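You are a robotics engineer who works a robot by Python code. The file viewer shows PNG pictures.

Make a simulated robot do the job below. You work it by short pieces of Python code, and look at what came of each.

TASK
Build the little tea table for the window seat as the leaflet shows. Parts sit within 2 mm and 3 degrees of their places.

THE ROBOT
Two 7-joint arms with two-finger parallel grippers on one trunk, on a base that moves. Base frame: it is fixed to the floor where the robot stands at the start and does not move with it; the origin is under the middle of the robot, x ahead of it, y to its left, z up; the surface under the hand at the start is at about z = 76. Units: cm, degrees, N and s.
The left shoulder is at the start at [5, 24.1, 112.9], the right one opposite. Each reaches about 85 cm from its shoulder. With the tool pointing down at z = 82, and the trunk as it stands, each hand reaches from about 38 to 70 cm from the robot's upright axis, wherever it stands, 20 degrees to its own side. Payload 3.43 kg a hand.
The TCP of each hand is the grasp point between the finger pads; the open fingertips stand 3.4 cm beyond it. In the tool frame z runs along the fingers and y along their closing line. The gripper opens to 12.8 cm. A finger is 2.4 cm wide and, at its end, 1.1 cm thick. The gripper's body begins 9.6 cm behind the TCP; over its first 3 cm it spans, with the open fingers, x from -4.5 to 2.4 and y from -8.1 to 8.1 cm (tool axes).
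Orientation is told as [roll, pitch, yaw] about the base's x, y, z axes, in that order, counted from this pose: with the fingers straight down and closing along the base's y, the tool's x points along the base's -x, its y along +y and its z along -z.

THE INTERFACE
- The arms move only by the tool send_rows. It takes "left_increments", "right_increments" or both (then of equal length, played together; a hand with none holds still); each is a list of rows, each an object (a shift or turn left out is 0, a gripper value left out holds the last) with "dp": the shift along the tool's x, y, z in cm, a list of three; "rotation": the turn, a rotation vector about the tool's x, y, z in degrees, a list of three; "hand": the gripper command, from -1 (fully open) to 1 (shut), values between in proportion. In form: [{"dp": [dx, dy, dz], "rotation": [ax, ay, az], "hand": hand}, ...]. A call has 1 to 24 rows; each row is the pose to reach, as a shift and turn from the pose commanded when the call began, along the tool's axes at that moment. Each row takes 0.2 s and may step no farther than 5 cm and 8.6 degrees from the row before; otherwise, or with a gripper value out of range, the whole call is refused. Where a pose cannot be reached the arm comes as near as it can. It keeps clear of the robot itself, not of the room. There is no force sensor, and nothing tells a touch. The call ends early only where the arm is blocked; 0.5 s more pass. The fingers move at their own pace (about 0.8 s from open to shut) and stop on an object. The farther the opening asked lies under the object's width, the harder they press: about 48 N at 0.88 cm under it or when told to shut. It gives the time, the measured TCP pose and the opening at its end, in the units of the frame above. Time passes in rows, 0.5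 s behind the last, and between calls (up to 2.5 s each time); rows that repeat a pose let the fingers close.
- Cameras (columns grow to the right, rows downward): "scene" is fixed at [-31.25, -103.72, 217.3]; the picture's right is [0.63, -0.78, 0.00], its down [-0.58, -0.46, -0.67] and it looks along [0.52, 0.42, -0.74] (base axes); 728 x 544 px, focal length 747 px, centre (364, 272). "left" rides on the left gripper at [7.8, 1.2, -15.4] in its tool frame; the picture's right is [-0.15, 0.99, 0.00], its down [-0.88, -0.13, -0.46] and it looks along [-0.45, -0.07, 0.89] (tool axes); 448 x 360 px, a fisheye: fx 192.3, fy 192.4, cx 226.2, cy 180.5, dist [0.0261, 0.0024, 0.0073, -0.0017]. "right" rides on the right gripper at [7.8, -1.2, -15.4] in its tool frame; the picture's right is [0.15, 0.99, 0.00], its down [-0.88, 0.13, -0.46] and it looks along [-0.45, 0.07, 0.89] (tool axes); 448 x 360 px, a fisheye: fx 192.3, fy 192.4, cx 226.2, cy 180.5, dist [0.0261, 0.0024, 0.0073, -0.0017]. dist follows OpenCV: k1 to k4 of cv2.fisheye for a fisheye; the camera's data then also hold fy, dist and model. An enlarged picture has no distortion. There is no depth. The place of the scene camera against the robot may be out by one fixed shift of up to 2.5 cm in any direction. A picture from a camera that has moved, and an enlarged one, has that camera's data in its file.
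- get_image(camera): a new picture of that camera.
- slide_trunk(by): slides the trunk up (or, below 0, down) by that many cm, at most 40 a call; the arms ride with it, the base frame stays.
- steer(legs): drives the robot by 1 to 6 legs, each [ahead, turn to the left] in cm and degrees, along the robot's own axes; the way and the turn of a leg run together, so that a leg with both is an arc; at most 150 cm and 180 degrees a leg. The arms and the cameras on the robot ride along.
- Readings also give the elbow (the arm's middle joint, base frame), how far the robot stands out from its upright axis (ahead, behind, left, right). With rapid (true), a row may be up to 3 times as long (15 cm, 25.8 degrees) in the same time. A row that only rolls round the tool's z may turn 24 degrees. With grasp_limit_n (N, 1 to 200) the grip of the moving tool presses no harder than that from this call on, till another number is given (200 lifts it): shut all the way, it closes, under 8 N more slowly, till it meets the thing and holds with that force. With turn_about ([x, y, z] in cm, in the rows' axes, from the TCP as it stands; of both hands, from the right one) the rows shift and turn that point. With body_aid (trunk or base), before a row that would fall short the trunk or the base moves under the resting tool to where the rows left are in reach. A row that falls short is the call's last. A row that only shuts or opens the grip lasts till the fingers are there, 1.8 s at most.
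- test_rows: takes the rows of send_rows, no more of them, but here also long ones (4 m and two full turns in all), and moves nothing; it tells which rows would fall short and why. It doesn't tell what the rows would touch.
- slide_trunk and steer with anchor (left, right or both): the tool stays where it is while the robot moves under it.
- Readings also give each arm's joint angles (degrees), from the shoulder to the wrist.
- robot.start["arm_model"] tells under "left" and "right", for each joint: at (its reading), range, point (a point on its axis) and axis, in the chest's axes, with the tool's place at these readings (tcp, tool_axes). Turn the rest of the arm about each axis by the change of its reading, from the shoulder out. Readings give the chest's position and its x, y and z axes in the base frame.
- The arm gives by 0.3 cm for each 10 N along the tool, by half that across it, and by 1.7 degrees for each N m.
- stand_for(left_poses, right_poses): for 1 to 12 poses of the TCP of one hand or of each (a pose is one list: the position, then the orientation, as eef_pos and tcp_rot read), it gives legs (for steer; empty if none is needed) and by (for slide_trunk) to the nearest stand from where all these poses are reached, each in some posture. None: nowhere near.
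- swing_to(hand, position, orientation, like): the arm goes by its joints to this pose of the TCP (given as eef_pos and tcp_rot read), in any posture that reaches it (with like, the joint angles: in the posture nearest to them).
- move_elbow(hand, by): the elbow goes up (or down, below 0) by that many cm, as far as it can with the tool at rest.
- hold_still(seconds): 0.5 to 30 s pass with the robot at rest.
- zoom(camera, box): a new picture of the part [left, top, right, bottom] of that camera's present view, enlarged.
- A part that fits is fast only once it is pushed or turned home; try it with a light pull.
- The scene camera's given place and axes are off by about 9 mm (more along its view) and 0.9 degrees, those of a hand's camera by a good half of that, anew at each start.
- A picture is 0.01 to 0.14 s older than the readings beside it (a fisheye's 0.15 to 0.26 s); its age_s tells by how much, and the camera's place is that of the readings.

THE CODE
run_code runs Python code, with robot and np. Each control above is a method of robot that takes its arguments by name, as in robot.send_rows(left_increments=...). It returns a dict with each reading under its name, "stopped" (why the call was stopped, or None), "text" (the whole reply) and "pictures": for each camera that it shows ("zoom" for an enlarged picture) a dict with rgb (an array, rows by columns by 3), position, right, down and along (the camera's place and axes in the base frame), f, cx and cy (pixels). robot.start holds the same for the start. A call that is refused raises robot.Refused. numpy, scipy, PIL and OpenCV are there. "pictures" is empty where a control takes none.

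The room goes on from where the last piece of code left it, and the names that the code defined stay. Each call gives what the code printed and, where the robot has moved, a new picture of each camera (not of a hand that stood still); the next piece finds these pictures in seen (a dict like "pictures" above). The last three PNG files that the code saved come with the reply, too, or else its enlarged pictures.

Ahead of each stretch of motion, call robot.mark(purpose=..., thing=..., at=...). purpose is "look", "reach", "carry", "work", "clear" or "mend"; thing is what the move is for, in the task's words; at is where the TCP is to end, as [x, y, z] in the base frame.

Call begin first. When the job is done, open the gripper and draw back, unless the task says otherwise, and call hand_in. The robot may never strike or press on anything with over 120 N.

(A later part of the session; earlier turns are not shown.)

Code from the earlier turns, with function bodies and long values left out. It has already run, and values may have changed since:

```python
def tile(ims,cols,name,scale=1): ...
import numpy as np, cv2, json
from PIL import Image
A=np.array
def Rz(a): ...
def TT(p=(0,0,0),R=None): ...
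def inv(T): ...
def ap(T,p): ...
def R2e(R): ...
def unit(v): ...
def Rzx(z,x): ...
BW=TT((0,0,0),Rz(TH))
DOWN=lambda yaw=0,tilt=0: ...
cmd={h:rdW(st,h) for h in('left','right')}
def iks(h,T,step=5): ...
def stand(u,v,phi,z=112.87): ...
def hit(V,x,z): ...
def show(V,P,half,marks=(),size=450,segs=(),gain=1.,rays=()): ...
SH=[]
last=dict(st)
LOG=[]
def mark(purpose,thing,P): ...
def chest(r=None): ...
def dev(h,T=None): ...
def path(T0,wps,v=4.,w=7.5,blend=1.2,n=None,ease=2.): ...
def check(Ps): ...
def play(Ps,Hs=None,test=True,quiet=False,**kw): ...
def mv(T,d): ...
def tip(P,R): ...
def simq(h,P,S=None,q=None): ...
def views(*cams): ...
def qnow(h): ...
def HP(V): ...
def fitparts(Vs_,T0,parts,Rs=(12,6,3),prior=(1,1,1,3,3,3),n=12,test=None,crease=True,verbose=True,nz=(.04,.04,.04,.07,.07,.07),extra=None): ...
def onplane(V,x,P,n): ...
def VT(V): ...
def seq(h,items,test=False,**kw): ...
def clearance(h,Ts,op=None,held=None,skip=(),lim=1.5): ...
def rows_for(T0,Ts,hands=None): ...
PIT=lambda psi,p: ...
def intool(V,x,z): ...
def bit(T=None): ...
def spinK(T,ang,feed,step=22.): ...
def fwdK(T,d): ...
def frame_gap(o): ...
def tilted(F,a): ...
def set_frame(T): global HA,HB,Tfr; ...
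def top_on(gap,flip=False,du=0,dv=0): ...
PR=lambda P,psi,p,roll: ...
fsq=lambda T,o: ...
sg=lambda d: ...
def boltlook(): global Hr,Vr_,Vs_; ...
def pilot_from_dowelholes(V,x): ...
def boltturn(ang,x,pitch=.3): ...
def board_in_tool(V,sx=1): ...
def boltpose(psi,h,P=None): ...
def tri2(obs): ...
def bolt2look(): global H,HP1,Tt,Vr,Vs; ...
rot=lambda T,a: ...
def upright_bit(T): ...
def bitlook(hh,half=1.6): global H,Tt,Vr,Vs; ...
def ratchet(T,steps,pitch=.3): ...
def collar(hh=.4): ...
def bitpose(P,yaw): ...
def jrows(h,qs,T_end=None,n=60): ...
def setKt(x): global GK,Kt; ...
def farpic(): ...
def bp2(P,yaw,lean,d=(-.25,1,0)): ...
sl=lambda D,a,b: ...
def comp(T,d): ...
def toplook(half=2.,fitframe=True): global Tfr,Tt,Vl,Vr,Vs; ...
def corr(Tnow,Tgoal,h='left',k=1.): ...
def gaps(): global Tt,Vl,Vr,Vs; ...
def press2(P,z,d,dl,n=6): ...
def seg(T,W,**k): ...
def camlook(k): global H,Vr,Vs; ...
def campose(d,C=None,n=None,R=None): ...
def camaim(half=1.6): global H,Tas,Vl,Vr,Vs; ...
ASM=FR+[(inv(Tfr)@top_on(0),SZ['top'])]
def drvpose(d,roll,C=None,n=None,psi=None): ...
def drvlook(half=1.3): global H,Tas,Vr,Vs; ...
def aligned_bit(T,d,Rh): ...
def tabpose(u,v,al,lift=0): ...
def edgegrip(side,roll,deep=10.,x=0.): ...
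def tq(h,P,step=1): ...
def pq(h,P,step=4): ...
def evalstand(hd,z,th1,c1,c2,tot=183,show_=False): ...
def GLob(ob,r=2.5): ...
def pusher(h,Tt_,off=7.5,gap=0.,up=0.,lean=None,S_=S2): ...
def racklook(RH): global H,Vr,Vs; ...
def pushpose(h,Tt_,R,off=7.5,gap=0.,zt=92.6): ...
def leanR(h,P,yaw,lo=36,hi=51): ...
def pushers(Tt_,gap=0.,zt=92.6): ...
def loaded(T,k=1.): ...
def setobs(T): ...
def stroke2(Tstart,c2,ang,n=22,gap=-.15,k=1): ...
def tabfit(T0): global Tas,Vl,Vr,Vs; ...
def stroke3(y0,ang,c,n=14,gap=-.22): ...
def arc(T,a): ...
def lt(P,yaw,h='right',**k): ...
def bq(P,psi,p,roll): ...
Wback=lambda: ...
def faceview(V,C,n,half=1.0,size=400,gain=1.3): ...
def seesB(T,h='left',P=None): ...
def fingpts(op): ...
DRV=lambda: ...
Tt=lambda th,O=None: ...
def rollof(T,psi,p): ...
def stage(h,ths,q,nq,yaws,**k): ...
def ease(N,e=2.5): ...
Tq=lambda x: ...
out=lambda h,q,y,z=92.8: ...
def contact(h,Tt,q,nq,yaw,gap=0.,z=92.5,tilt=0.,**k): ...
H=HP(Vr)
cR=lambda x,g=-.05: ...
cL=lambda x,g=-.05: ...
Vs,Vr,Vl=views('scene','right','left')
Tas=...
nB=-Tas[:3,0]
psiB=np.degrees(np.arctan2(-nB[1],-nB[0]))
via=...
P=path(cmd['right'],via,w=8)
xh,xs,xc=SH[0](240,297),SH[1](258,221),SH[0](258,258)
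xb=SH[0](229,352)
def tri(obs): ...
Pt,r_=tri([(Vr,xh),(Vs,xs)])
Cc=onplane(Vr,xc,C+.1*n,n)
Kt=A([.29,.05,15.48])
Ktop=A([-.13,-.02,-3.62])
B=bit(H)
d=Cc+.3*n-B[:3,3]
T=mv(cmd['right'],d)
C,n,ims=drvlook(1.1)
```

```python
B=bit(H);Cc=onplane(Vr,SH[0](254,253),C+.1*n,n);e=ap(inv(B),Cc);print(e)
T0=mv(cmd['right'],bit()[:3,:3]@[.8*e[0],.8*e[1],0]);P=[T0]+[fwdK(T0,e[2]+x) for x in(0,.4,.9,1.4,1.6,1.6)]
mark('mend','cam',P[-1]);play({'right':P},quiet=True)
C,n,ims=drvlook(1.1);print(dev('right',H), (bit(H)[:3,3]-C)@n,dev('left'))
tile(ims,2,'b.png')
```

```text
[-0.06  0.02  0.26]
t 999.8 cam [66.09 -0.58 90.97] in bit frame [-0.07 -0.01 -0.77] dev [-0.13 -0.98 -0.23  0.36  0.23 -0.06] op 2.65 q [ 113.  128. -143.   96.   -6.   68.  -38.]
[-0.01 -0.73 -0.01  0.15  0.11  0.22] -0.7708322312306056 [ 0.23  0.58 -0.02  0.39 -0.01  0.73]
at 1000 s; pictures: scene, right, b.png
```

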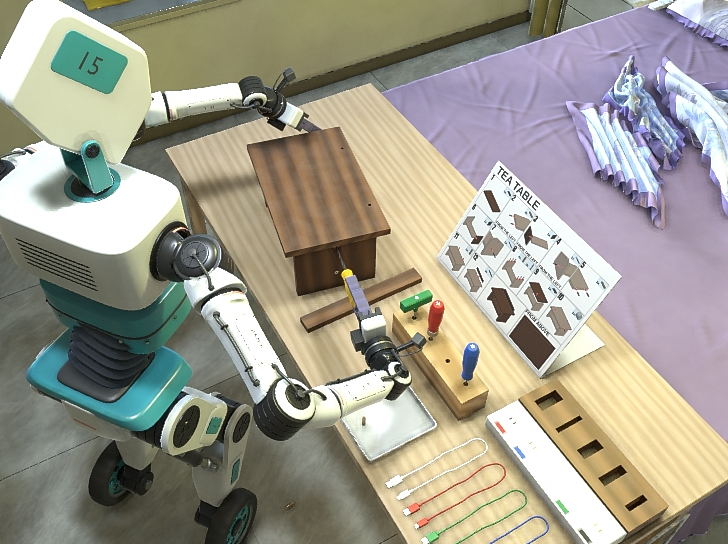

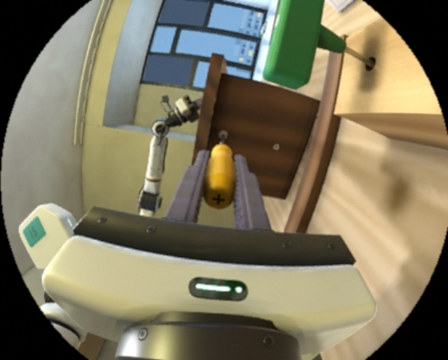

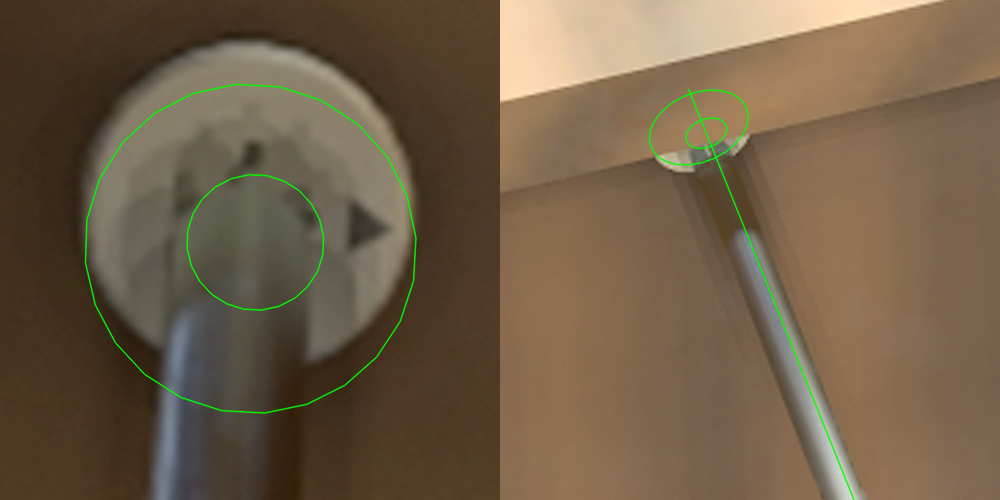

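```python
T0=fwdK(cmd['right'],.3);P=[T0]+spinK(T0,21,.35,5);print(tq('right',P),clearance('right',P))
play({'right':P+[P[-1]]},quiet=True)
Vs,Vr=views('scene','right')
Tas=fitparts([Vs,Vr],Tas,ASM,Rs=(16,8,4,3),prior=(.5,.5,.01,.05,.05,1),n=16,nz=(.15,.15,.15,.3,.3,.3),verbose=True);H=HP(Vr)
CB=ap(Tas,[-17.45,0,9.4]);nB=-Tas[:3,0];print(dev('right'),(bit(H)[:3,3]-CB)@nB,dev('left'),qnow('right'))
tile([faceview(Vr,CB,nB,size=500),show(Vr,CB,1.1,size=500,gain=1.3)],2,'b.png')
```

```text
every row is in reach {'cam/drivers': (1.35, 6, 7)}
fit [('scene', 130), ('right', 74)] in 175 med 0.37 pos [69.8  17.33 81.55] d [ 0.14  0.85  0.01  0.01 -0.    0.29] sd [0.01 0.01 0.01 0.02 0.02 0.02] [ 0.05 -0.38  0.08 -0.24  0.05 -1.11]
[-0.21 -1.12 -0.21 -0.09  0.43 -0.13] -0.2351029523716476 [0.17 1.63 0.09 0.67 0.08 1.09] [ 108.4  124.1 -143.8   96.2    1.7   67.1  -22.8]
at 1002 s; pictures: scene, right, left, b.png
```

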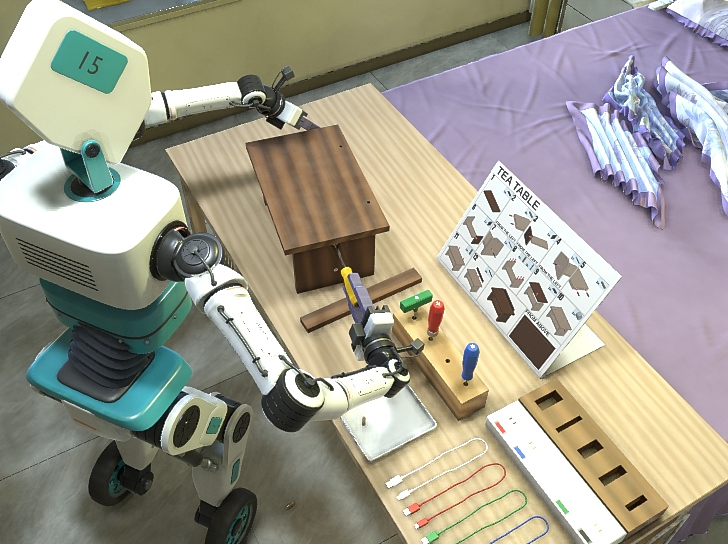

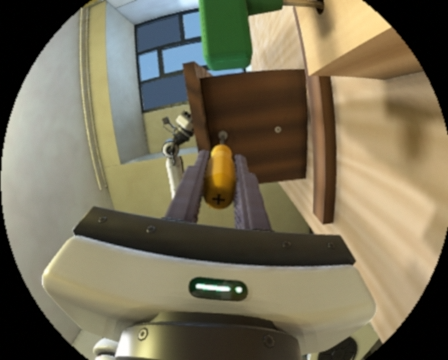

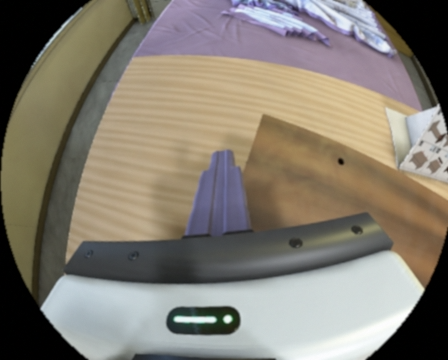

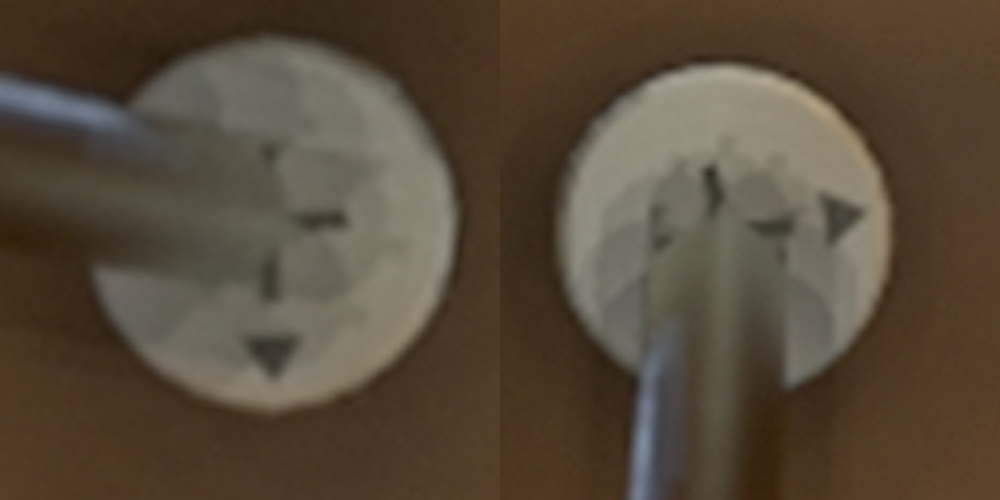

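```python
setobs(Tas);psiB=np.degrees(np.arctan2(-nB[1],-nB[0]));YH=A([74.05,-36.2,83]);print(psiB,rollof(cmd['right'],psiB,0))
T0=cmd['right'];pre=[fwdK(T0,-d) for d in(.4,1.0,1.7,2.5)]
for yaw,rl in((90,(112,135,168)),(130,(108,118,136)),(170,(104,100,98))):
    via=[fwdK(T0,-5.5),bq((63,-11,90.5),psiB,18,rl[0]),bq((63,-21,88),psiB+2,48,rl[1]),bq((68,-33,86.5),88,80,rl[2]),bitpose(YH+[-1,0,2.2],yaw),(bitpose(YH+[0,0,1.],yaw),1.5)]
    P=pre+path(pre[-1],via,w=8);print(yaw,len(P),tq('right',P+[bitpose(YH+[0,0,-6.4],yaw)])[:300],clearance('right',P[4:],held=DRV(),lim=2.));pq('right',P,5)
print({k:last[k] for k in last if k not in('hc','text')})
print(sorted({tuple(np.round(np.r_[chest(l)[:2,3],l['robot x, y, heading'][2]+21.5])) for l,c in LOG}))
```

```text
78.51151567809025 107.00896605618952
90 22 every row is in reach {'finger/drivers': (0.05, 17, 18), 'held/rack': (1.0, 17, 18), 'held/drivers': (-1.66, 17, 18)}
[[109, 125, -144, 96, 0, 67, -22], [89, 128, -126, 94, -1, 74, -16], [53, 136, -90, 98, -13, 71, 19], [35, 134, -65, 93, -35, 70, 65], [10, 127, -47, 82, -44, 68, 88]]
130 20 every row is in reach {'finger/drivers': (0.05, 15, 16), 'held/rack': (1.0, 15, 16), 'held/drivers': (-1.68, 15, 16)}
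[[106, 125, -142, 93, 2, 72, -23], [64, 134, -99, 97, -10, 73, -2], [40, 133, -68, 94, -35, 72, 34], [9, 127, -46, 81, -44, 69, 48]]
170 20 every row is in reach {'finger/drivers': (0.05, 15, 16), 'held/rack': (1.0, 15, 16), 'held/drivers': (-1.7, 15, 16)}
[[106, 125, -142, 93, 2, 72, -23], [69, 133, -100, 97, -15, 75, -8], [44, 131, -67, 92, -39, 76, 6], [16, 122, -44, 81, -53, 75, 14]]
{'stopped': None, 'time_s': 1001.5, 'left_eef_pos': [87.26, 6.15, 95.11], 'left_tcp_rot': [7.5, 41.5, 177.7], 'left_opening': 0.0, 'left_joint angles': [88.3, -9.9, -93.4, 33.5, -103.1, 46.9, 30.8], 'left_elbow': [44.78, 22.96, 114.16], 'right_eef_pos': [53.23, -36.81, 90.61], 'right_tcp_rot': [-90.8, -17.4, 147.2], 'right_opening': 2.66, 'right_joint angles': [108.4, 124.1, -143.8, 96.2, 1.7, 67.1, -22.8], 'right_elbow': [16.87, -53.39, 108.27], 'trunk travel left (down, up)': [-32.0, 8.1], 'robot x, y, heading': [15.06, -1.4, 13.6], 'stands out': [75.6, 28.0, 30.0, 65.2], 'chest position': [14.69, -1.7, 115.22], 'chest axes': [[0.972, 0.2351, 0.0004], [-0.2351, 0.972, 0.0002], [-0.0003, -0.0003, 1.0]], 'pictures': {'scene': {'position': array([ -31.25, -103.72,  217.3 ]), 'right': array([ 0.63, -0.78,  0.  ]), 'down': array([-0.58, -0.46, -0.67]), 'along': array([ 0.52,  0.42, -0.74]), 'f': 747.3, 'cx': 364.0, 'cy': 272.0, 'age_s': 0.134, 'rgb': array([[[136, 133,  94],
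        [136, 133,  95],
        [137, 134,  96],
        ...,
        [225, 229, 211],
        [239, 243, 222],
        [255, 255, 242]],

       [[135, 133,  95],
        [134, 132,  94],
        [137, 134,  96],
        ...,
        [161, 164, 155],
        [161, 165, 154],
        [169, 172, 161]],

       [[135, 133,  95],
        [136, 134,  96],
        [137, 134,  96],
        ...,
        [162, 165, 162],
        [161, 163, 160],
        [165, 167, 164]],

       ...,

       [[ 93,  93,  79],
        [ 91,  92,  78],
        [ 92,  93,  79],
        ...,
        [ 94,  94,  78],
        [ 93,  94,  78],
        [ 93,  94,  77]],

       [[ 94,  93,  81],
        [ 92,  92,  79],
        [ 94,  94,  81],
        ...,
        [ 93,  93,  77],
        [ 94,  93,  78],
        [ 96,  96,  80]],

       [[ 92,  91,  80],
        [ 91,  90,  78],
        [ 94,  93,  81],
        ...,
        [ 94,  94,  78],
        [ 94,  94,  78],
        [ 93,  93,  78]]], shape=(544, 728, 3), dtype=uint8)}, 'right': {'position': array([ 27.05, -38.23, 124.12]), 'right': array([-0.14,  0.99,  0.  ]), 'down': array([0.88, 0.13, 0.46]), 'along': array([ 0.45,  0.07, -0.89]), 'f': 192.3, 'cx': 226.2, 'cy': 180.5, 'fy': 192.4, 'dist': array([ 0.03,  0.  ,  0.01, -0.  ]), 'model': 'fisheye', 'age_s': 0.207, 'rgb': array([[[0, 0, 1],
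        [0, 1, 1],
        [0, 0, 0],
        ...,
        [0, 0, 0],
        [2, 0, 0],
        [3, 2, 0]],

       [[0, 0, 1],
        [0, 0, 1],
        [0, 1, 0],
        ...,
        [1, 1, 0],
        [1, 0, 0],
        [2, 1, 0]],

       [[2, 3, 4],
        [0, 1, 1],
        [1, 1, 0],
        ...,
        [2, 2, 1],
        [1, 0, 0],
        [1, 0, 0]],

       ...,

       [[0, 0, 0],
        [0, 0, 0],
        [0, 0, 0],
        ...,
        [0, 0, 0],
        [0, 0, 0],
        [0, 0, 0]],

       [[0, 0, 0],
        [0, 0, 0],
        [0, 0, 0],
        ...,
        [0, 0, 0],
        [0, 0, 0],
        [0, 1, 1]],

       [[0, 0, 1],
        [0, 1, 1],
        [0, 0, 1],
        ...,
        [0, 0, 0],
        [1, 1, 1],
        [0, 0, 1]]], shape=(360, 448, 3), dtype=uint8)}, 'left': {'position': array([ 22.51,  -3.39, 124.07]), 'right': array([ 0.15,  0.99, -0.  ]), 'down': array([ 0.88, -0.13,  0.46]), 'along': array([ 0.45, -0.07, -0.89]), 'f': 192.3, 'cx': 226.2, 'cy': 180.5, 'fy': 192.4, 'dist': array([ 0.03,  0.  ,  0.01, -0.  ]), 'model': 'fisheye', 'age_s': 0.196, 'rgb': array([[[0, 0, 0],
        [0, 0, 0],
        [0, 0, 1],
        ...,
        [0, 1, 0],
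        [0, 1, 0],
        [0, 0, 0]],

       [[0, 0, 0],
        [0, 0, 0],
        [0, 0, 0],
        ...,
        [0, 0, 0],
        [0, 1, 0],
        [0, 0, 0]],

       [[0, 0, 0],
        [1, 0, 1],
        [1, 1, 2],
        ...,
        [0, 0, 0],
        [0, 1, 0],
        [0, 0, 0]],

       ...,

       [[0, 0, 0],
        [0, 0, 0],
        [0, 0, 0],
        ...,
        [0, 0, 0],
        [0, 0, 0],
        [1, 0, 0]],

       [[0, 0, 0],
        [0, 0, 0],
        [0, 0, 0],
        ...,
        [0, 0, 0],
        [0, 0, 0],
        [0, 0, 0]],

       [[2, 1, 0],
        [1, 1, 0],
        [0, 0, 0],
        ...,
        [0, 0, 0],
        [1, 0, 0],
        [1, 0, 0]]], shape=(360, 448, 3), dtype=uint8)}}, 'arm_model': {'left': {'at': [110.95, 4.02, -73.26, 98.78, -65.87, 103.6, -79.21], 'range': [[-66.0, 170.0], [-23.0, 147.0], [-147.0, 147.0], [2.0, 144.0], [-164.0, 164.0], [-115.0, 115.0], [-172.0, 172.0]], 'point': [[5.0, 17.68, 0.0], [5.0, 24.12, 0.0], [13.66, 24.77, 3.32], [33.8, 24.38, 11.64], [33.88, 15.06, 14.7], [30.17, -4.42, 19.49], [30.17, -4.42, 13.99]], 'axis': [[0.0, -1.0, 0.0], [-0.3576, 0.0, 0.9339], [-0.9316, -0.0702, -0.3567], [0.3613, -0.2873, -0.8871], [0.1819, 0.9548, -0.2352], [0.9823, -0.1871, -0.0001], [0.0001, 0.0, 1.0]], 'slides': [False, False, False, False, False, False, False], 'tcp': [30.17, -4.42, -4.11], 'tool_axes': [[-1.0, -0.0001, 0.0001], [-0.0001, 1.0, 0.0], [-0.0001, 0.0, -1.0]]}, 'right': {'at': [-8.6, 116.46, 30.26, 110.91, -58.02, 97.96, -147.61], 'range': [[-66.0, 170.0], [-23.0, 147.0], [-147.0, 147.0], [2.0, 144.0], [-164.0, 164.0], [-115.0, 115.0], [-172.0, 172.0]], 'point': [[5.0, -17.67, 0.0], [5.0, -24.11, 0.0], [5.62, -32.44, 4.1], [8.91, -51.42, 14.29], [17.73, -47.85, 16.67], [34.8, -37.05, 19.5], [34.8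, -37.05, 14.0]], 'axis': [[0.0, -1.0, 0.0], [-0.9887, 0.0, 0.1496], [0.0667, -0.8952, 0.4406], [-0.3826, 0.3849, 0.8399], [0.837, 0.5293, 0.1388], [-0.5344, 0.8452, -0.0002], [0.0004, 0.0, -1.0]], 'slides': [False, False, False, False, False, False, False], 'tcp': [34.81, -37.05, -4.1], 'tool_axes': [[-1.0, 0.0015, -0.0004], [0.0015, 1.0, 0.0], [0.0004, 0.0, -1.0]]}}, "left joints allow a turn about the tool's z of": [200.0, -140.0], "right joints allow a turn about the tool's z of": [220.0, -180.0], 'stopped in row 1 (right hand)': 'the arm was blocked; the commanded pose is now the measured one'}
[(np.float64(14.0), np.float64(3.0), np.float64(8.0)), (np.float64(14.0), np.float64(3.0), np.float64(35.0)), (np.float64(14.0), np.float64(4.0), np.float64(8.0)), (np.float64(14.0), np.float64(4.0), np.float64(35.0))]
at 1002 s; pictures: scene
```

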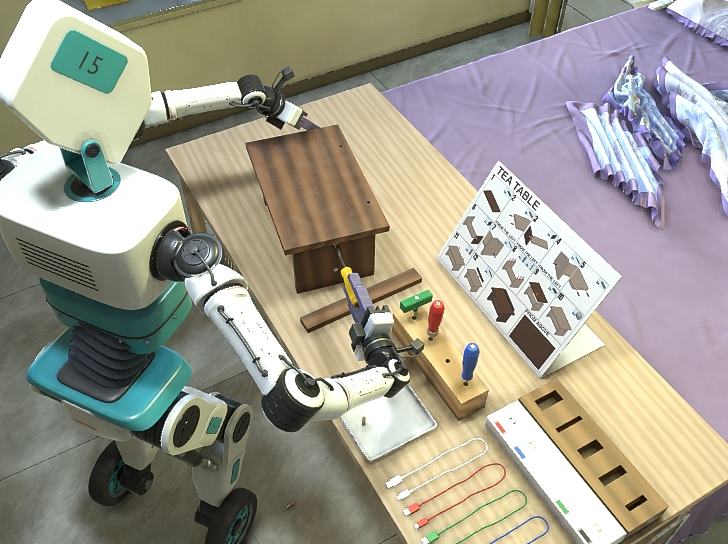

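```python
T0=cmd['right'];pre=[fwdK(T0,-d) for d in(.4,1.0,1.7,2.5)]
via=[fwdK(T0,-5.5),bq((63,-11,90.5),psiB,18,112),bq((63,-21,88),psiB+2,48,135),bq((68,-33,86.5),88,80,168),bitpose(YH+[-1,0,2.2],90),(bitpose(YH+[0,0,1.],90),1.5)]
Pr=pre+path(pre[-1],via,w=8,ease=1.2);Pr+=[Pr[-1]]*2
TL=TT(ap(chest(),[43,17,-9]),PIT(25,50))
Pl=[cmd['left']]*3+path(cmd['left'],[(mv(cmd['left'],-3*nB),2),mv(cmd['left'],[-12,7,6]),TL],n=len(Pr)-6);Pl+=[Pl[-1]]*(len(Pr)-len(Pl))
Ps={'left':Pl,'right':Pr};print(len(Pl),len(Pr),check(Ps),clearance('left',Pl[5:]));pq('left',Pl,6)
mark('carry','screwdriver',bitpose(YH+[0,0,-6.4],90));play(Ps)
e,ims=racklook(YH);tile(ims+[show(Vs,CB,1.5,size=450,gain=1.4)],3,'b.png')
```

```text
23 23 ['every row is in reach', 'every row is in reach'] {'finger/top': (0.85, 0, 18)}
[[89, -10, -96, 33, -98, 46, 28], [107, 24, -107, 87, -103, 47, 54], [131, 45, -118, 128, -106, 59, 77], [143, 51, -124, 139, -102, 62, 80]]
L t 1006.2 tip [ 41.68  43.36 103.62] dev [ 0.08 -0.11 -0.01 -0.04  0.09  0.1 ] cam  op 0.0 q [114, 57, -93, 138, -106, 80, 75]
R t 1006.2 tip [ 74.06 -36.18  96.08] dev [ 0.07 -0.04 -0.15  0.04  0.01 -0.2 ] cam  op 2.66 q [-5, 136, -51, 82, -24, 61, 77]
hole by hand cam [ 74.17 -36.08  83.  ] 0.52 scene [ 74.18 -36.13  83.  ] bit [ 74.16 -36.3   83.79] e [ 0.01  0.22 -0.79]
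at 1006 s; pictures: scene, right, left, b.png
```

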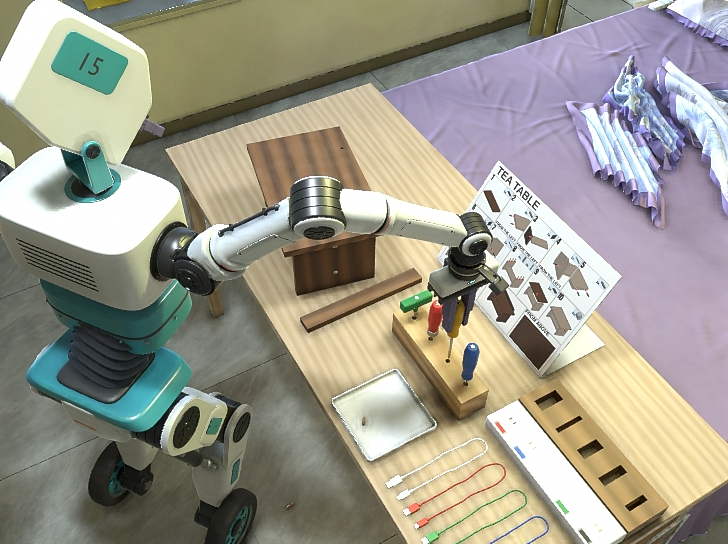

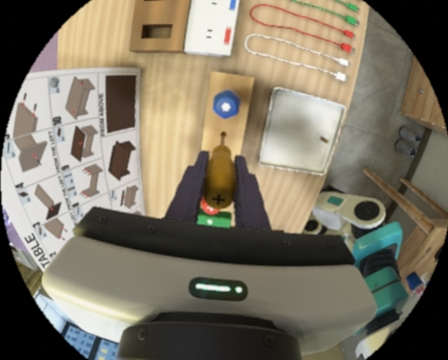

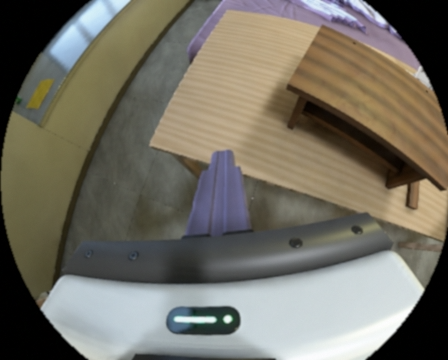

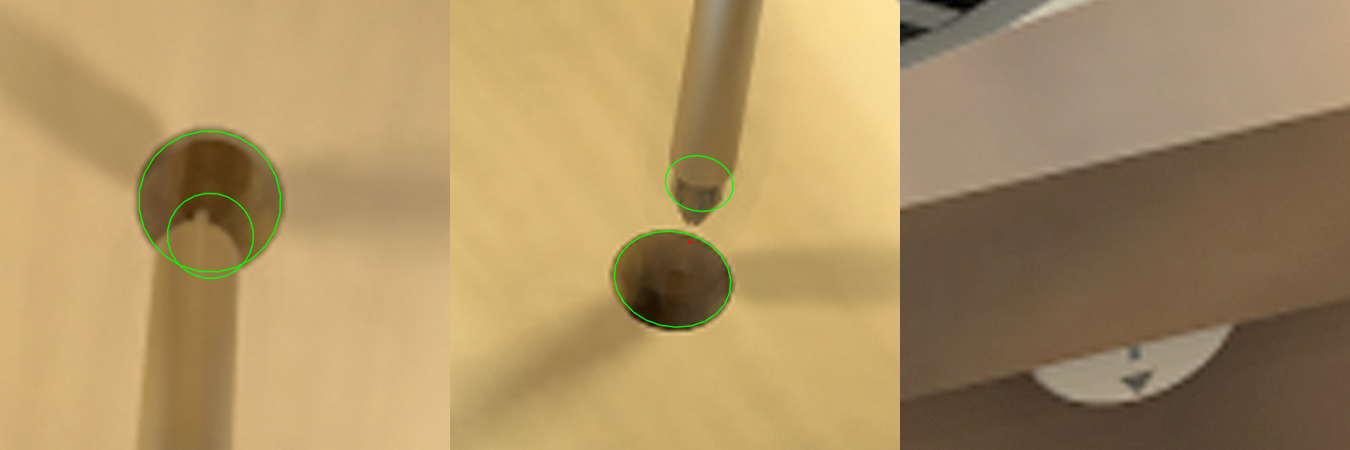

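```python
T0=mv(cmd['right'],[-.06,.04,0]);Tb=mv(T0,[0,0,76.65-83.9])
seq('right',[(mv(T0,[0,0,-1.6]),2,None),(Tb,5,None),(None,1,None),(None,2,4.8)])
assert last['right_opening']>4.2
Vs,Vr=views('scene','right')
Tas=fitparts([Vs],Tas,ASM,Rs=(12,6,3),prior=(.5,.5,.01,.05,.05,1),n=16);setobs(Tas);CB=ap(Tas,[-17.45,0,9.4]);nB=-Tas[:3,0]
tile([faceview(Vs,CB,nB,size=450),show(Vs,YH+[0,0,6],9,size=450)],2,'b.png')
```

```text
R t 1008.7 tip [ 74.   -36.14  88.83] dev [ 0.   -0.1  -0.1   0.04  0.01 -0.2 ] cam  op 4.78 q [-9, 129, -50, 84, -26, 52, 78]
fit [('scene', 93)] in 86 med 0.19 pos [69.6  16.61 81.55] d [-0.21 -0.72  0.    0.05  0.   -0.57] sd [0.01 0.01 0.01 0.04 0.03 0.02]
at 1009 s; pictures: scene, right, b.png
```

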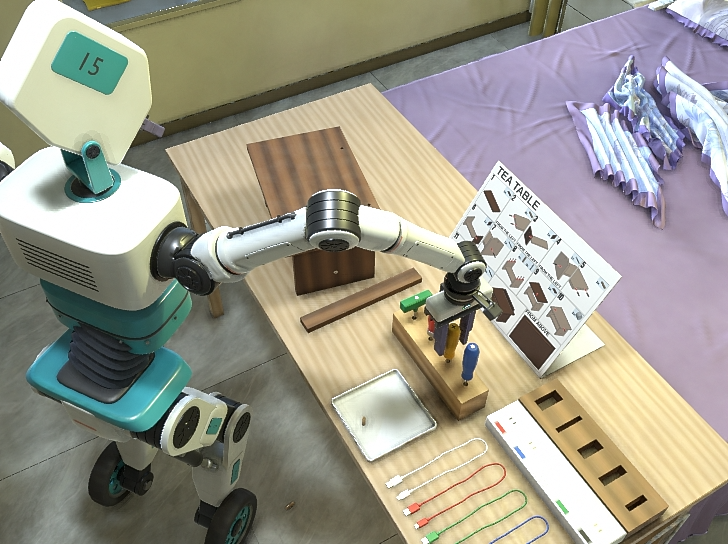

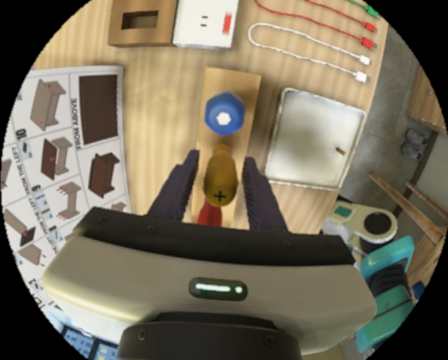

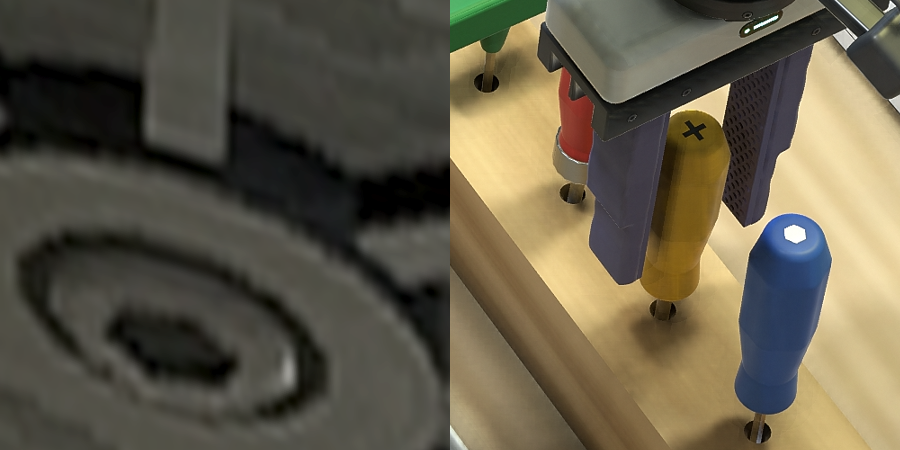

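```python
def floormap(V,u0,u1,v0,v1,z=0.,sc=4):
    """the floor seen from above: u up, v to the left"""
    T=VT(V);us=np.arange(u1,u0,-1/sc);vs=np.arange(v1,v0,-1/sc);P=np.stack([us[:,None]+0*vs,0*us[:,None]+vs,np.full((len(us),len(vs)),z)],-1)
    q=ap(inv(T),P.reshape(-1,3));p=V['p']
    if V['cam']=='scene':px=q[:,:2]/q[:,2:]*p['f']+[p['cx'],p['cy']];bad=q[:,2]<0
    else:
        r=np.hypot(q[:,0],q[:,1]);th=np.arctan2(r,q[:,2]);k=[.0261,.0024,.0073,-.0017];td=th*(1+k[0]*th**2+k[1]*th**4+k[2]*th**6+k[3]*th**8)
        px=q[:,:2]/r[:,None]*td[:,None]*p['f']+[p['cx'],p['cy']];bad=th>1.3
    px[bad]=-10;px=px.reshape(len(us),len(vs),2).astype(np.float32);im=cv2.remap(p['rgb'],px[...,0],px[...,1],cv2.INTER_CUBIC)
    for u in range(int(np.ceil(u0/20))*20,int(u1)+1,20):
        y=int((u1-u)*sc);cv2.line(im,(0,y),(im.shape[1],y),(255,255,0),1);cv2.putText(im,str(u),(2,y-2),0,.45,(255,0,0),1)
    for v in range(int(np.ceil(v0/20))*20,int(v1)+1,20):
        x=int((v1-v)*sc);cv2.line(im,(x,0),(x,im.shape[0]),(255,255,0),1);cv2.putText(im,str(v),(x+2,12),0,.45,(255,0,0),1)
    return im
Vs,Vr,Vl=views('scene','right','left')
tile([floormap(V,-120,80,-100,140,sc=2.5) for V in(Vs,Vr,Vl)],3,'b.png')
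im=robot.zoom(camera='right',box=[330,40,448,330])['pictures']['zoom']['rgb'];Image.fromarray(im).save('c.png')
```

```text
at 1009 s; pictures: b.png, c.png
```

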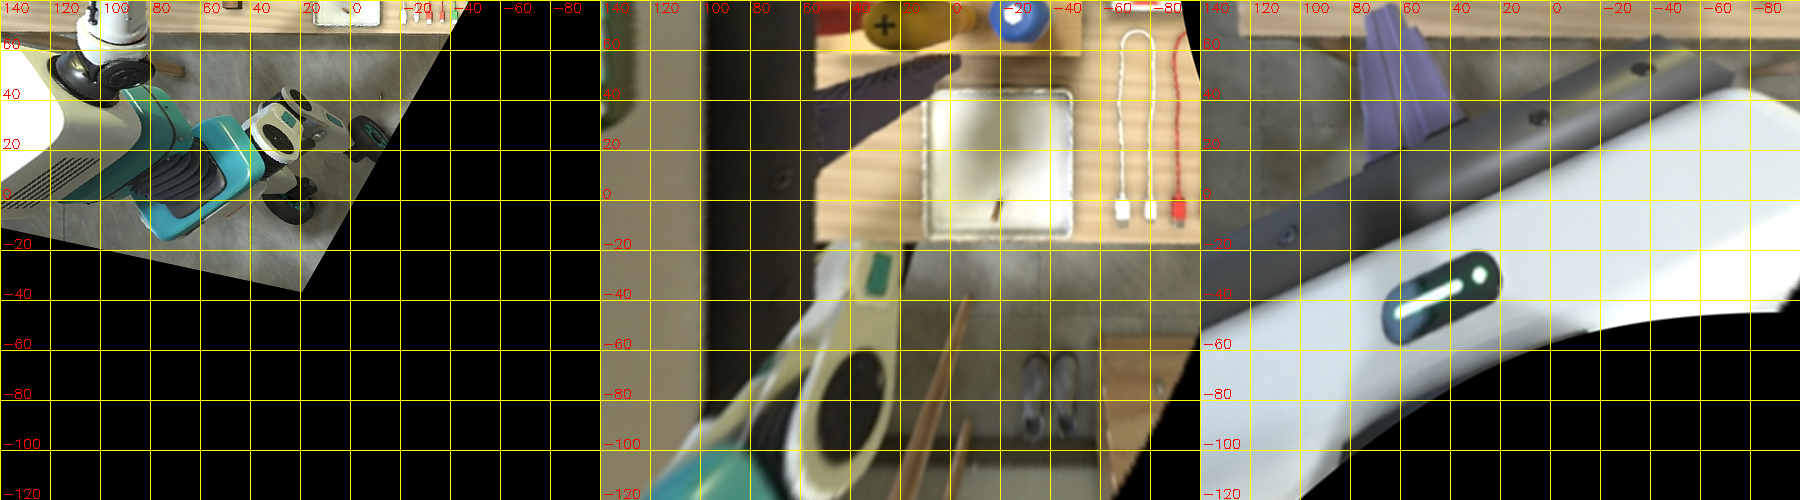

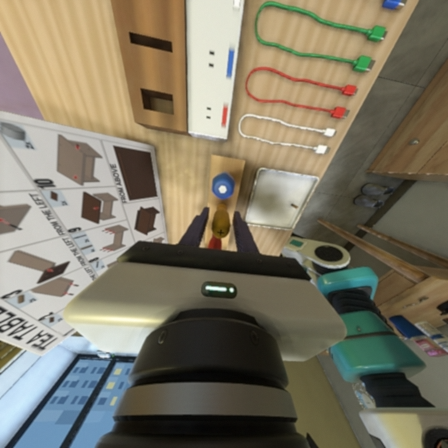

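```python
FD=A([42.1,-12.6,.4])
im=show(Vs,FD,3,size=600,gain=1.6);tile([im],1,'b.png')
def bpose(T): Tb=BW@T;return [float(x) for x in np.r_[Tb[:3,3],R2e(Tb[:3,:3])]]
for yaw in(192,12):
    for z in(0.,-.5):
        T=tip([*FD[:2],z],DOWN(yaw));r=robot.stand_for(right_poses=[bpose(T),bpose(mv(T,[0,0,6]))]);print(yaw,z,r if r is None else {k:r[k] for k in r if k!='pictures'})
for back,turn in((6,8),(9,9),(11,12),(11,18),(13,20),(13,12),(9,18)):
    h0=35.1;c=A([14.28,3.82])-back*A([np.cos(np.radians(h0+turn/2)),np.sin(np.radians(h0+turn/2))]);S=stand(*c,h0+turn,83.2)
    T=tip([*FD[:2],0],DOWN(192));Q=iks('right',inv(S)@T)
    print(back,turn,c,ap(inv(S),FD)[:2],'wrist dist',round(np.linalg.norm(ap(T,[0,0,-18.1])-ap(S,[5,-24.1,0])),1),len(Q),Q[np.argsort(Q[:,8])[:1]].round().tolist() if len(Q) else '')
```

```text
192 0.0 {'stopped': None, 'text': 'legs: None\nby: None', 'legs': None, 'by': None}
192 -0.5 {'stopped': None, 'text': 'legs: None\nby: None', 'legs': None, 'by': None}
12 0.0 {'stopped': None, 'text': 'legs: None\nby: None', 'legs': None, 'by': None}
12 -0.5 {'stopped': None, 'text': 'legs: None\nby: None', 'legs': None, 'by': None}
6 8 [9.62 0.04] [ 15.08 -31.42] wrist dist 62.9 91 [[10.0, 30.0, -89.0, 47.0, 32.0, -20.0, -90.0, 10.0, -38.0, -27.0, 45.0]]
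9 9 [ 7.35 -1.92] [ 17.52 -31.86] wrist dist 63.4 96 [[12.0, 29.0, -89.0, 44.0, 41.0, -19.0, -98.0, 11.0, -37.0, -27.0, 42.0]]
11 12 [ 5.99 -3.41] [ 17.85 -32.71] wrist dist 63.6 97 [[13.0, 29.0, -89.0, 43.0, 45.0, -19.0, -99.0, 11.0, -38.0, -27.0, 41.0]]
11 18 [ 6.38 -3.84] [ 14.44 -33.83] wrist dist 63.2 90 [[9.0, 32.0, -89.0, 45.0, 36.0, -17.0, -85.0, 9.0, -39.0, -27.0, 43.0]]
13 20 [ 5.1  -5.39] [ 15.25 -34.47] wrist dist 63.4 92 [[10.0, 32.0, -89.0, 44.0, 41.0, -16.0, -88.0, 10.0, -39.0, -27.0, 42.0]]
13 12 [ 4.48 -4.73] [ 19.84 -32.92] wrist dist 64.1 97 [[15.0, 28.0, -90.0, 39.0, 53.0, -19.0, -107.0, 12.0, -37.0, -27.0, 37.0]]
9 18 [ 7.82 -2.44] [ 12.46 -33.51] wrist dist 62.9 86 [[7.0, 33.0, -88.0, 47.0, 28.0, -17.0, -77.0, 8.0, -39.0, -27.0, 45.0]]
at 1009 s; pictures: scene, b.png
```

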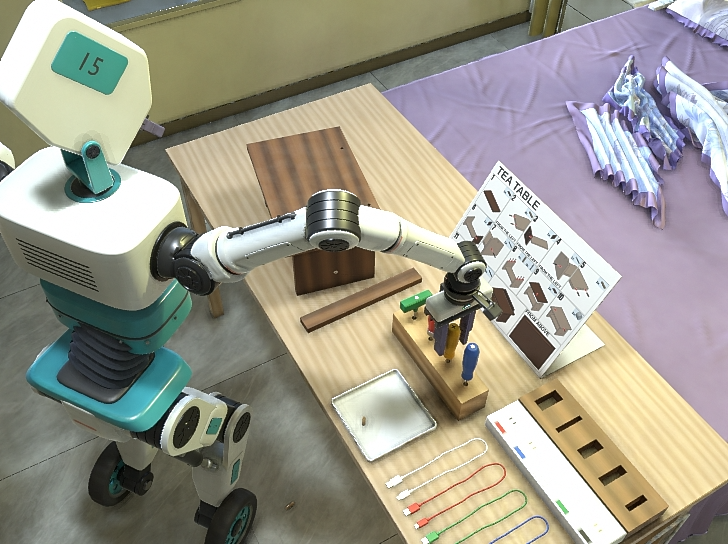

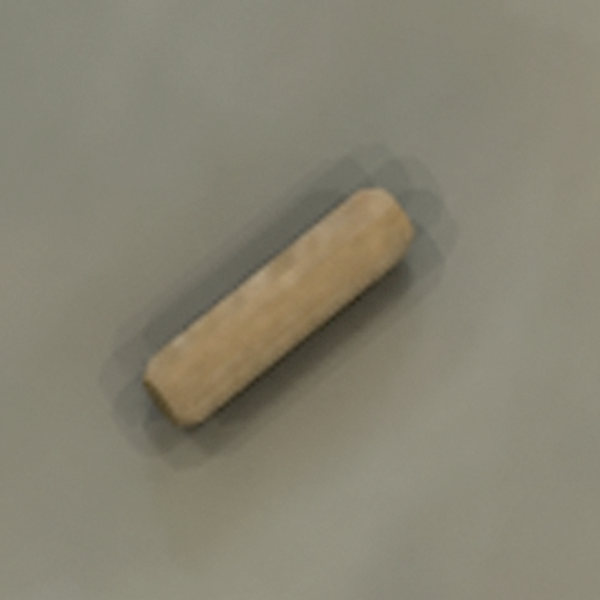

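```python
a_,b_=hit(Vs,SH[-1](168,403),.4),hit(Vs,SH[-1](393,208),.4);FD=(a_+b_)/2;FA=np.degrees(np.arctan2(*(b_-a_)[1::-1]));print(FD,FA,np.linalg.norm(b_-a_))
def ask(T,h='right'):
    t=robot.test_rows(**{h+'_increments':rows_for(cmd[h],[T])})['text'];k=t.find('degrees;');return t[k+9:k+150] if k>0 else t[:150]
for x,y in((15,-31.5),(17.5,-32),(18,-34),(15,-35),(12,-34),(20,-36),(22,-30)):
    for yaw in(192-47,):
        T=chest()@tip([x,y,0-chest()[2,3]],DOWN(yaw));print(x,y,yaw,ask(T))
```

```text
[ 41.91 -12.55   0.4 ] 14.108320175661001 2.945100882496631
15 -31.5 145 the last pose is in reach with the trunk moved by -30.0 cm; with body_aid the robot looks for a place from which the rows are in reach)
17.5 -32 145 the last pose is in reach with the trunk moved by -30.0 cm; with body_aid the robot looks for a place from which the rows are in reach)
18 -34 145 the last pose is in reach with the trunk moved by -30.0 cm; with body_aid the robot looks for a place from which the rows are in reach)
15 -35 145 the last pose is in reach with the trunk moved by -30.0 cm; with body_aid the robot looks for a place from which the rows are in reach)
12 -34 145 the last pose is in reach with the trunk moved by -30.0 cm; with body_aid the robot looks for a place from which the rows are in reach)
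20 -36 145 the last pose is in reach with the trunk moved by -30.0 cm; with body_aid the robot looks for a place from which the rows are in reach)
22 -30 145 the last pose is in reach with the trunk moved by -30.0 cm; with body_aid the robot looks for a place from which the rows are in reach)
at 1009 s; pictures: scene
```

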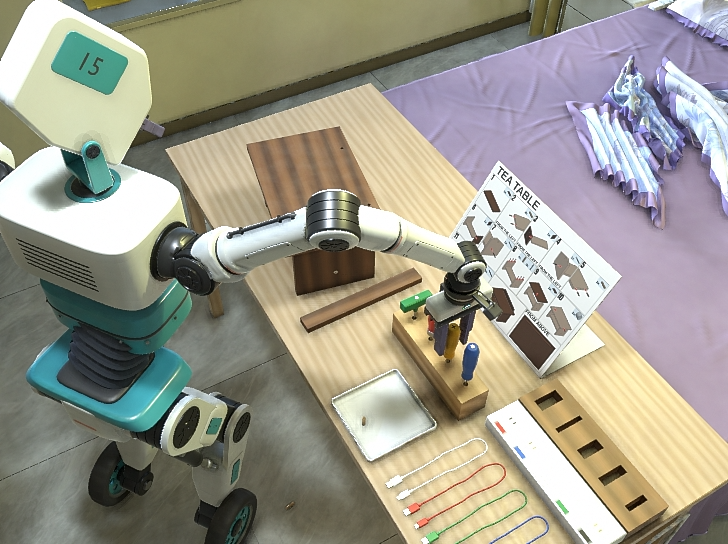

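```python
p=ap(inv(chest()),FD);print(p)
for back in(0,3,5,7,9):
    for dy in(0,1.5):
        T=chest()@tip([p[0]+back,p[1]+dy,0-chest()[2,3]],DOWN(180+FA-35.1));print(back,dy,ask(T)[:100])
# joint way down with the hand kept upright
S=stand(7.7,-.8,35.1,115.)
for back,turn in((8,0),(8,8)):
    h0=35.1;c=A([14.28,3.82])-back*A([np.cos(np.radians(h0+turn/2)),np.sin(np.radians(h0+turn/2))]);S=stand(*c,h0+turn,83.2)
    Q=iks('right',inv(S)@tip([*FD[:2],0],DOWN(180+FA)),15);Q=Q[(Q[:,10]>10)&(np.abs(Q[:,4])<100)];print(back,turn,ap(inv(S),FD)[:2])
    for q in Q:print('  ',q.round().astype(int).tolist(),ap(S,q[7:10]).round())
```

```text
[  13.12  -29.21 -114.38]
0 0 no clear posture reaches the last pose from here; with body_aid the robot looks for a place from whi
0 1.5 no clear posture reaches the last pose from here; with body_aid the robot looks for a place from whi
3 0 no clear posture reaches the last pose from here; with body_aid the robot looks for a place from whi
3 1.5 no clear posture reaches the last pose from here; with body_aid the robot looks for a place from whi
5 0 the last pose is in reach with the trunk moved by -30.0 cm; with body_aid the robot looks for a plac
5 1.5 no clear posture reaches the last pose from here; with body_aid the robot looks for a place from whi
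7 0 the last pose is in reach with the trunk moved by -30.0 cm; with body_aid the robot looks for a plac
7 1.5 the last pose is in reach with the trunk moved by -30.0 cm; with body_aid the robot looks for a plac
9 0 the last pose is in reach with the trunk moved by -30.0 cm; with body_aid the robot looks for a plac
9 1.5 the last pose is in reach with the trunk moved by -30.0 cm; with body_aid the robot looks for a plac
8 0 [ 21.19 -29.28]
   [6, -12, 60, 40, -21, -34, 159, 9, -19, -30, 11] [ 27. -11.  53.]
   [26, -12, 121, 40, -46, -23, 123, 18, -19, -28, 11] [33. -7. 55.]
   [30, -9, 136, 40, -51, -19, 114, 19, -21, -27, 11] [35. -7. 56.]
   [26, 22, -122, 40, 56, -14, -94, 17, -34, -27, 25] [ 41. -19.  56.]
   [21, 24, -106, 40, 53, -18, -105, 15, -35, -27, 38] [ 40. -21.  56.]
   [16, 25, -90, 40, 48, -22, -115, 13, -35, -28, 38] [ 39. -22.  55.]
   [11, 24, -73, 40, 42, -26, -124, 11, -35, -29, 38] [ 37. -23.  55.]
   [6, 22, -57, 40, 36, -29, -133, 9, -34, -29, 38] [ 35. -24.  54.]
   [2, 19, -42, 40, 29, -32, -141, 7, -33, -30, 31] [ 33. -23.  53.]
   [-1, 14, -27, 40, 22, -34, -150, 6, -31, -30, 22] [ 30. -23.  53.]
   [-3, 10, -12, 40, 15, -36, -158, 5, -29, -31, 14] [ 29. -21.  53.]
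8 8 [ 16.97 -31.39]
   [1, -12, 60, 45, -12, -36, 158, 7, -19, -31, 11] [ 26. -11.  53.]
   [23, -12, 121, 45, -33, -27, 118, 16, -19, -29, 11] [33. -4. 55.]
   [28, -8, 136, 45, -36, -23, 106, 18, -21, -28, 11] [36. -4. 55.]
   [24, 26, -123, 45, 34, -13, -65, 16, -36, -27, 24] [ 44. -17.  57.]
   [18, 28, -106, 45, 38, -16, -84, 13, -37, -27, 41] [ 43. -19.  56.]
   [12, 29, -89, 45, 38, -20, -98, 11, -38, -27, 43] [ 42. -21.  56.]
   [5, 28, -72, 45, 36, -23, -111, 8, -37, -28, 43] [ 39. -23.  55.]
   [0, 26, -56, 45, 33, -27, -122, 6, -36, -29, 43] [ 37. -24.  55.]
   [-5, 22, -40, 45, 28, -30, -133, 4, -35, -29, 39] [ 35. -24.  54.]
   [-8, 17, -25, 45, 23, -32, -143, 3, -33, -30, 29] [ 32. -23.  53.]
   [-10, 12, -11, 45, 18, -34, -153, 2, -30, -30, 19] [ 30. -22.  53.]
at 1009 s; pictures: scene
```

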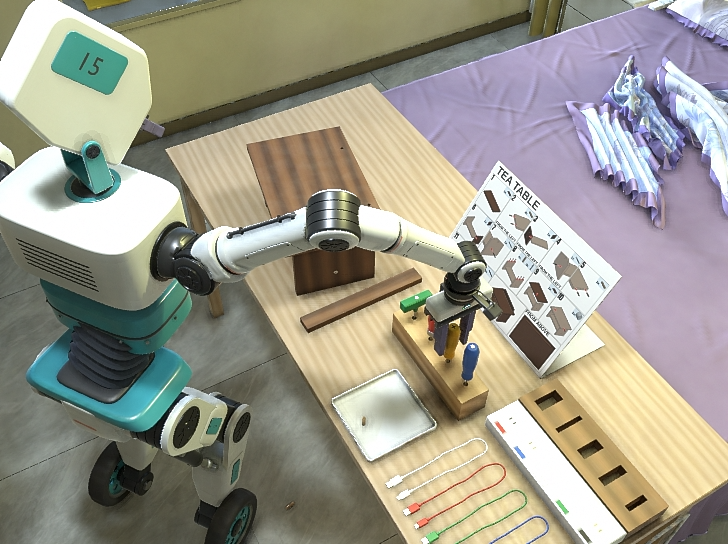

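```python
C0=chest();S1=TT(ap(C0,[-9*np.cos(np.radians(2)),-9*np.sin(np.radians(2)),0]),Rz(4)@C0[:3,:3]);M=C0@inv(S1)   # M: where a pose at the new stand lies now
T0=cmd['right'];yF=180+FA
W1=[(mv(T0,[0,0,8.5]),3.),tip([62,-40,98],DOWN(105))]
P1=path(T0,W1)
W2=[tip([40,-46,94],DOWN(135)),tip([33,-44,74],DOWN(160)),tip([32,-36,52],DOWN(180)),tip([35,-22,39],DOWN(yF))]
P2=path(inv(M)@P1[-1],W2,v=4.8,w=8);P2n=[M@T for T in P2]
print(len(P1),len(P2),tq('right',P1+P2n)[:400])
Q=simq('right',P1+P2n)
for T,q in list(zip(P2,Q[len(P1):]))[::2]:print(ap(T,[0,0,3.4]).round(),q[:7].round().astype(int).tolist(),'elbow',ap(S1,q[7:10]).round(),round(q[10]))
print(clearance('right',P1[3:],op=4.8),clearance('right',P2,op=4.8,lim=5))
```

```text
8 20 right hand would fall short: row 10, 11, 12, 13, 14, 15, 16, 17, 18, 19, 20, 21, 22, 23, 24 (row 10: joint 2, 6 at its end (1 is at the shoulder); short by 1.5 cm and 2.0 degrees; another posture of the arm reaches the last pose; with body_aid the robot looks for a place from which the rows are in reach)
[ 57. -42.  98.] [54, 138, -66, 104, -65, 82, 78] elbow [ 27. -45. 128.] 9
[ 49. -44.  96.] [80, 146, -74, 115, -78, 95, 68] elbow [ 19. -47. 120.] 1
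[ 41. -46.  93.] [132, 33, 73, 123, -116, -65, 109] elbow [ 52. -20. 132.] 21
[ 37. -45.  86.] [141, 43, 77, 129, -106, -49, 84] elbow [ 51. -26. 132.] 15
[ 34. -44.  77.] [145, 58, 84, 128, -85, -40, 53] elbow [ 50. -33. 127.] 16
[ 33. -42.  68.] [139, 73, 100, 124, -62, -36, 24] elbow [ 49. -37. 120.] 20
[ 32. -39.  60.] [27, -3, 133, 116, -17, -94, 89] elbow [36. -9. 86.] 14
[ 32. -35.  52.] [32, -4, 142, 104, -17, -76, 78] elbow [37. -7. 88.] 5
[ 34. -29.  45.] [152, 121, 125, 93, 6, -30, -81] elbow [ 37. -42.  99.] 18
[ 35. -23.  40.] [158, 135, 131, 81, 16, -34, -106] elbow [ 34. -38.  93.] 12
{'finger/drivers': (0.72, 0, 5)} {'cam/table': (4.42, 12, 20)}
at 1009 s; pictures: scene
```

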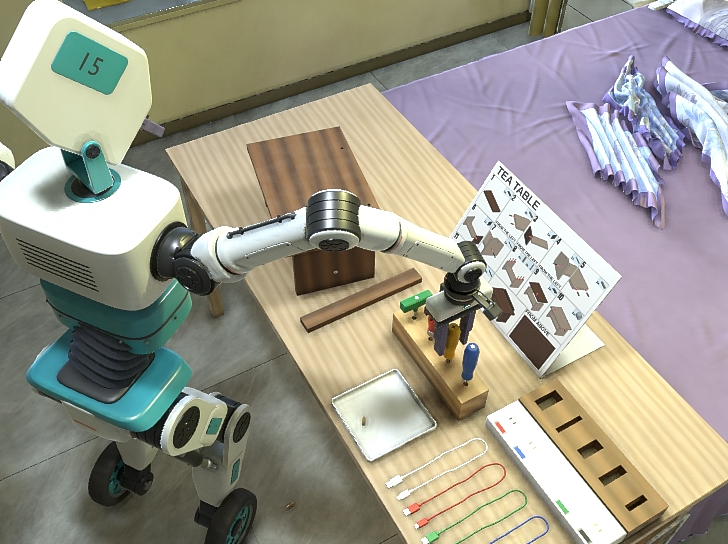

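```python
import itertools
W1=[(mv(T0,[0,0,8.5]),3.),tip([66,-33,97],DOWN(100))];P1=path(T0,W1)
good=[]
for va,vb,yw in itertools.product((-22,-14,-6),(-20,-12,-5),(0,1)):
    ys=(115,150,175,yF) if yw==0 else (100,110,130,yF)
    W2=[tip([54,va,84],DOWN(ys[0])),tip([38,vb,79],DOWN(ys[1])),tip([36,(vb-18)/2,60],DOWN(ys[2])),tip([36,-18,39],DOWN(ys[3]))]
    P2=path(inv(M)@P1[-1],W2,v=4.8,w=8);P2n=[M@T for T in P2];t=tq('right',P1+P2n)
    print(va,vb,yw,len(P2),t[26:170] if 'every' not in t else 'OK',clearance('right',P2,op=2,lim=2))
    if 'every' in t:good.append((va,vb,yw))
```

```text
-22 -20 0 19 t: row 13, 14, 15, 16, 17, 18, 19 (row 13: joint 4 at its end (1 is at the shoulder); short by 0.5 cm and 1.0 degrees; another posture of the ar {'cam/table': (0.65, 13, 19)}
-22 -20 1 22 t: row 12, 13, 14, 15, 16 (row 12: joint 4 at its end (1 is at the shoulder); short by 2.0 cm and 1.0 degrees; another posture of the arm reache {'cam/table': (0.42, 15, 22)}
-22 -12 0 19 t: row 13, 14, 15, 16, 17, 18, 19 (row 13: joint 4 at its end (1 is at the shoulder); short by 1.1 cm and 2.0 degrees; another posture of the ar {'cam/table': (0.66, 13, 19)}
-22 -12 1 22 t: row 12, 13, 14, 15, 16, 17 (row 12: joint 4 at its end (1 is at the shoulder); short by 2.2 cm and 1.0 degrees; another posture of the arm re {'cam/table': (0.45, 15, 22)}
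-22 -5 0 20 t: row 13, 14, 15, 16, 17, 18, 19 (row 13: joint 4 at its end (1 is at the shoulder); short by 4.7 cm and 7.0 degrees; another posture of the ar {'cam/table': (0.72, 14, 20)}
-22 -5 1 24 t: row 12, 13, 14, 15, 16 (row 12: joint 4 at its end (1 is at the shoulder); short by 3.6 cm and 1.0 degrees; another posture of the arm reache {'cam/table': (0.41, 17, 24)}
-14 -20 0 20 t: row 14, 15, 16, 17, 18, 19 (row 14: joint 4 at its end (1 is at the shoulder); short by 4.1 cm and 8.0 degrees; another posture of the arm re {'cam/table': (0.63, 14, 20)}
-14 -20 1 23 t: row 12, 13, 14, 15, 16, 17 (row 12: joint 4 at its end (1 is at the shoulder); short by 1.6 cm and 1.0 degrees; another posture of the arm re {'cam/table': (0.44, 16, 23)}
-14 -12 0 20 t: row 14, 15, 16, 17, 18, 19 (row 14: joint 4 at its end (1 is at the shoulder); short by 3.7 cm and 8.0 degrees; another posture of the arm re {'cam/table': (0.64, 14, 20)}
-14 -12 1 23 t: row 12, 13, 14, 15, 16 (row 12: joint 4 at its end (1 is at the shoulder); short by 1.3 cm and 1.0 degrees; another posture of the arm reache {'cam/table': (0.44, 16, 23)}
-14 -5 0 21 t: row 14, 15, 16, 17, 18, 19, 20, 21, 22, 23, 24 (row 14: joint 4 at its end (1 is at the shoulder); short by 1.8 cm and 3.0 degrees; another p {'cam/table': (0.75, 15, 21)}
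-14 -5 1 24 t: row 13, 14, 15, 16, 17, 18, 19, 20, 21, 22, 23, 24 (row 13: joint 2, 4, 7 at its end (1 is at the shoulder); short by 8.7 cm and 5.0 degrees; {'cam/table': (0.42, 17, 24)}
-6 -20 0 22 t: row 14, 15, 16, 17, 18, 19 (row 14: joint 4 at its end (1 is at the shoulder); short by 0.8 cm and 1.0 degrees; another posture of the arm re {'cam/table': (0.66, 16, 22)}
-6 -20 1 26 t: row 13, 14, 15, 16, 17, 18 (row 13: joint 4, 7 at its end (1 is at the shoulder); short by 4.8 cm and 2.0 degrees; another posture of the arm {'cam/table': (0.42, 19, 26)}
-6 -12 0 22 t: row 15, 16, 17, 18, 19, 20, 21, 22, 23, 24 (row 15: joint 4 at its end (1 is at the shoulder); short by 3.7 cm and 7.0 degrees; another postu {'body/top': (1.6, 8, 22), 'cam/table': (0.68, 16, 22)}
-6 -12 1 25 t: row 13, 14, 15, 16, 17 (row 13: joint 4, 7 at its end (1 is at the shoulder); short by 1.2 cm and 1.0 degrees; another posture of the arm rea {'cam/table': (0.42, 18, 25)}
-6 -5 0 22 t: row 15, 16, 17, 18, 19, 20, 21, 22, 23, 24 (row 15: joint 4 at its end (1 is at the shoulder); short by 1.9 cm and 4.0 degrees; another postu {'body/top': (0.48, 8, 22), 'cam/table': (0.72, 16, 22)}
-6 -5 1 25 t: row 14, 15, 16 (row 14: joint 4, 7 at its end (1 is at the shoulder); short by 7.1 cm and 6.0 degrees; another posture of the arm reaches the {'body/top': (1.3, 8, 25), 'cam/table': (0.42, 18, 25)}
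at 1009 s; pictures: scene
```

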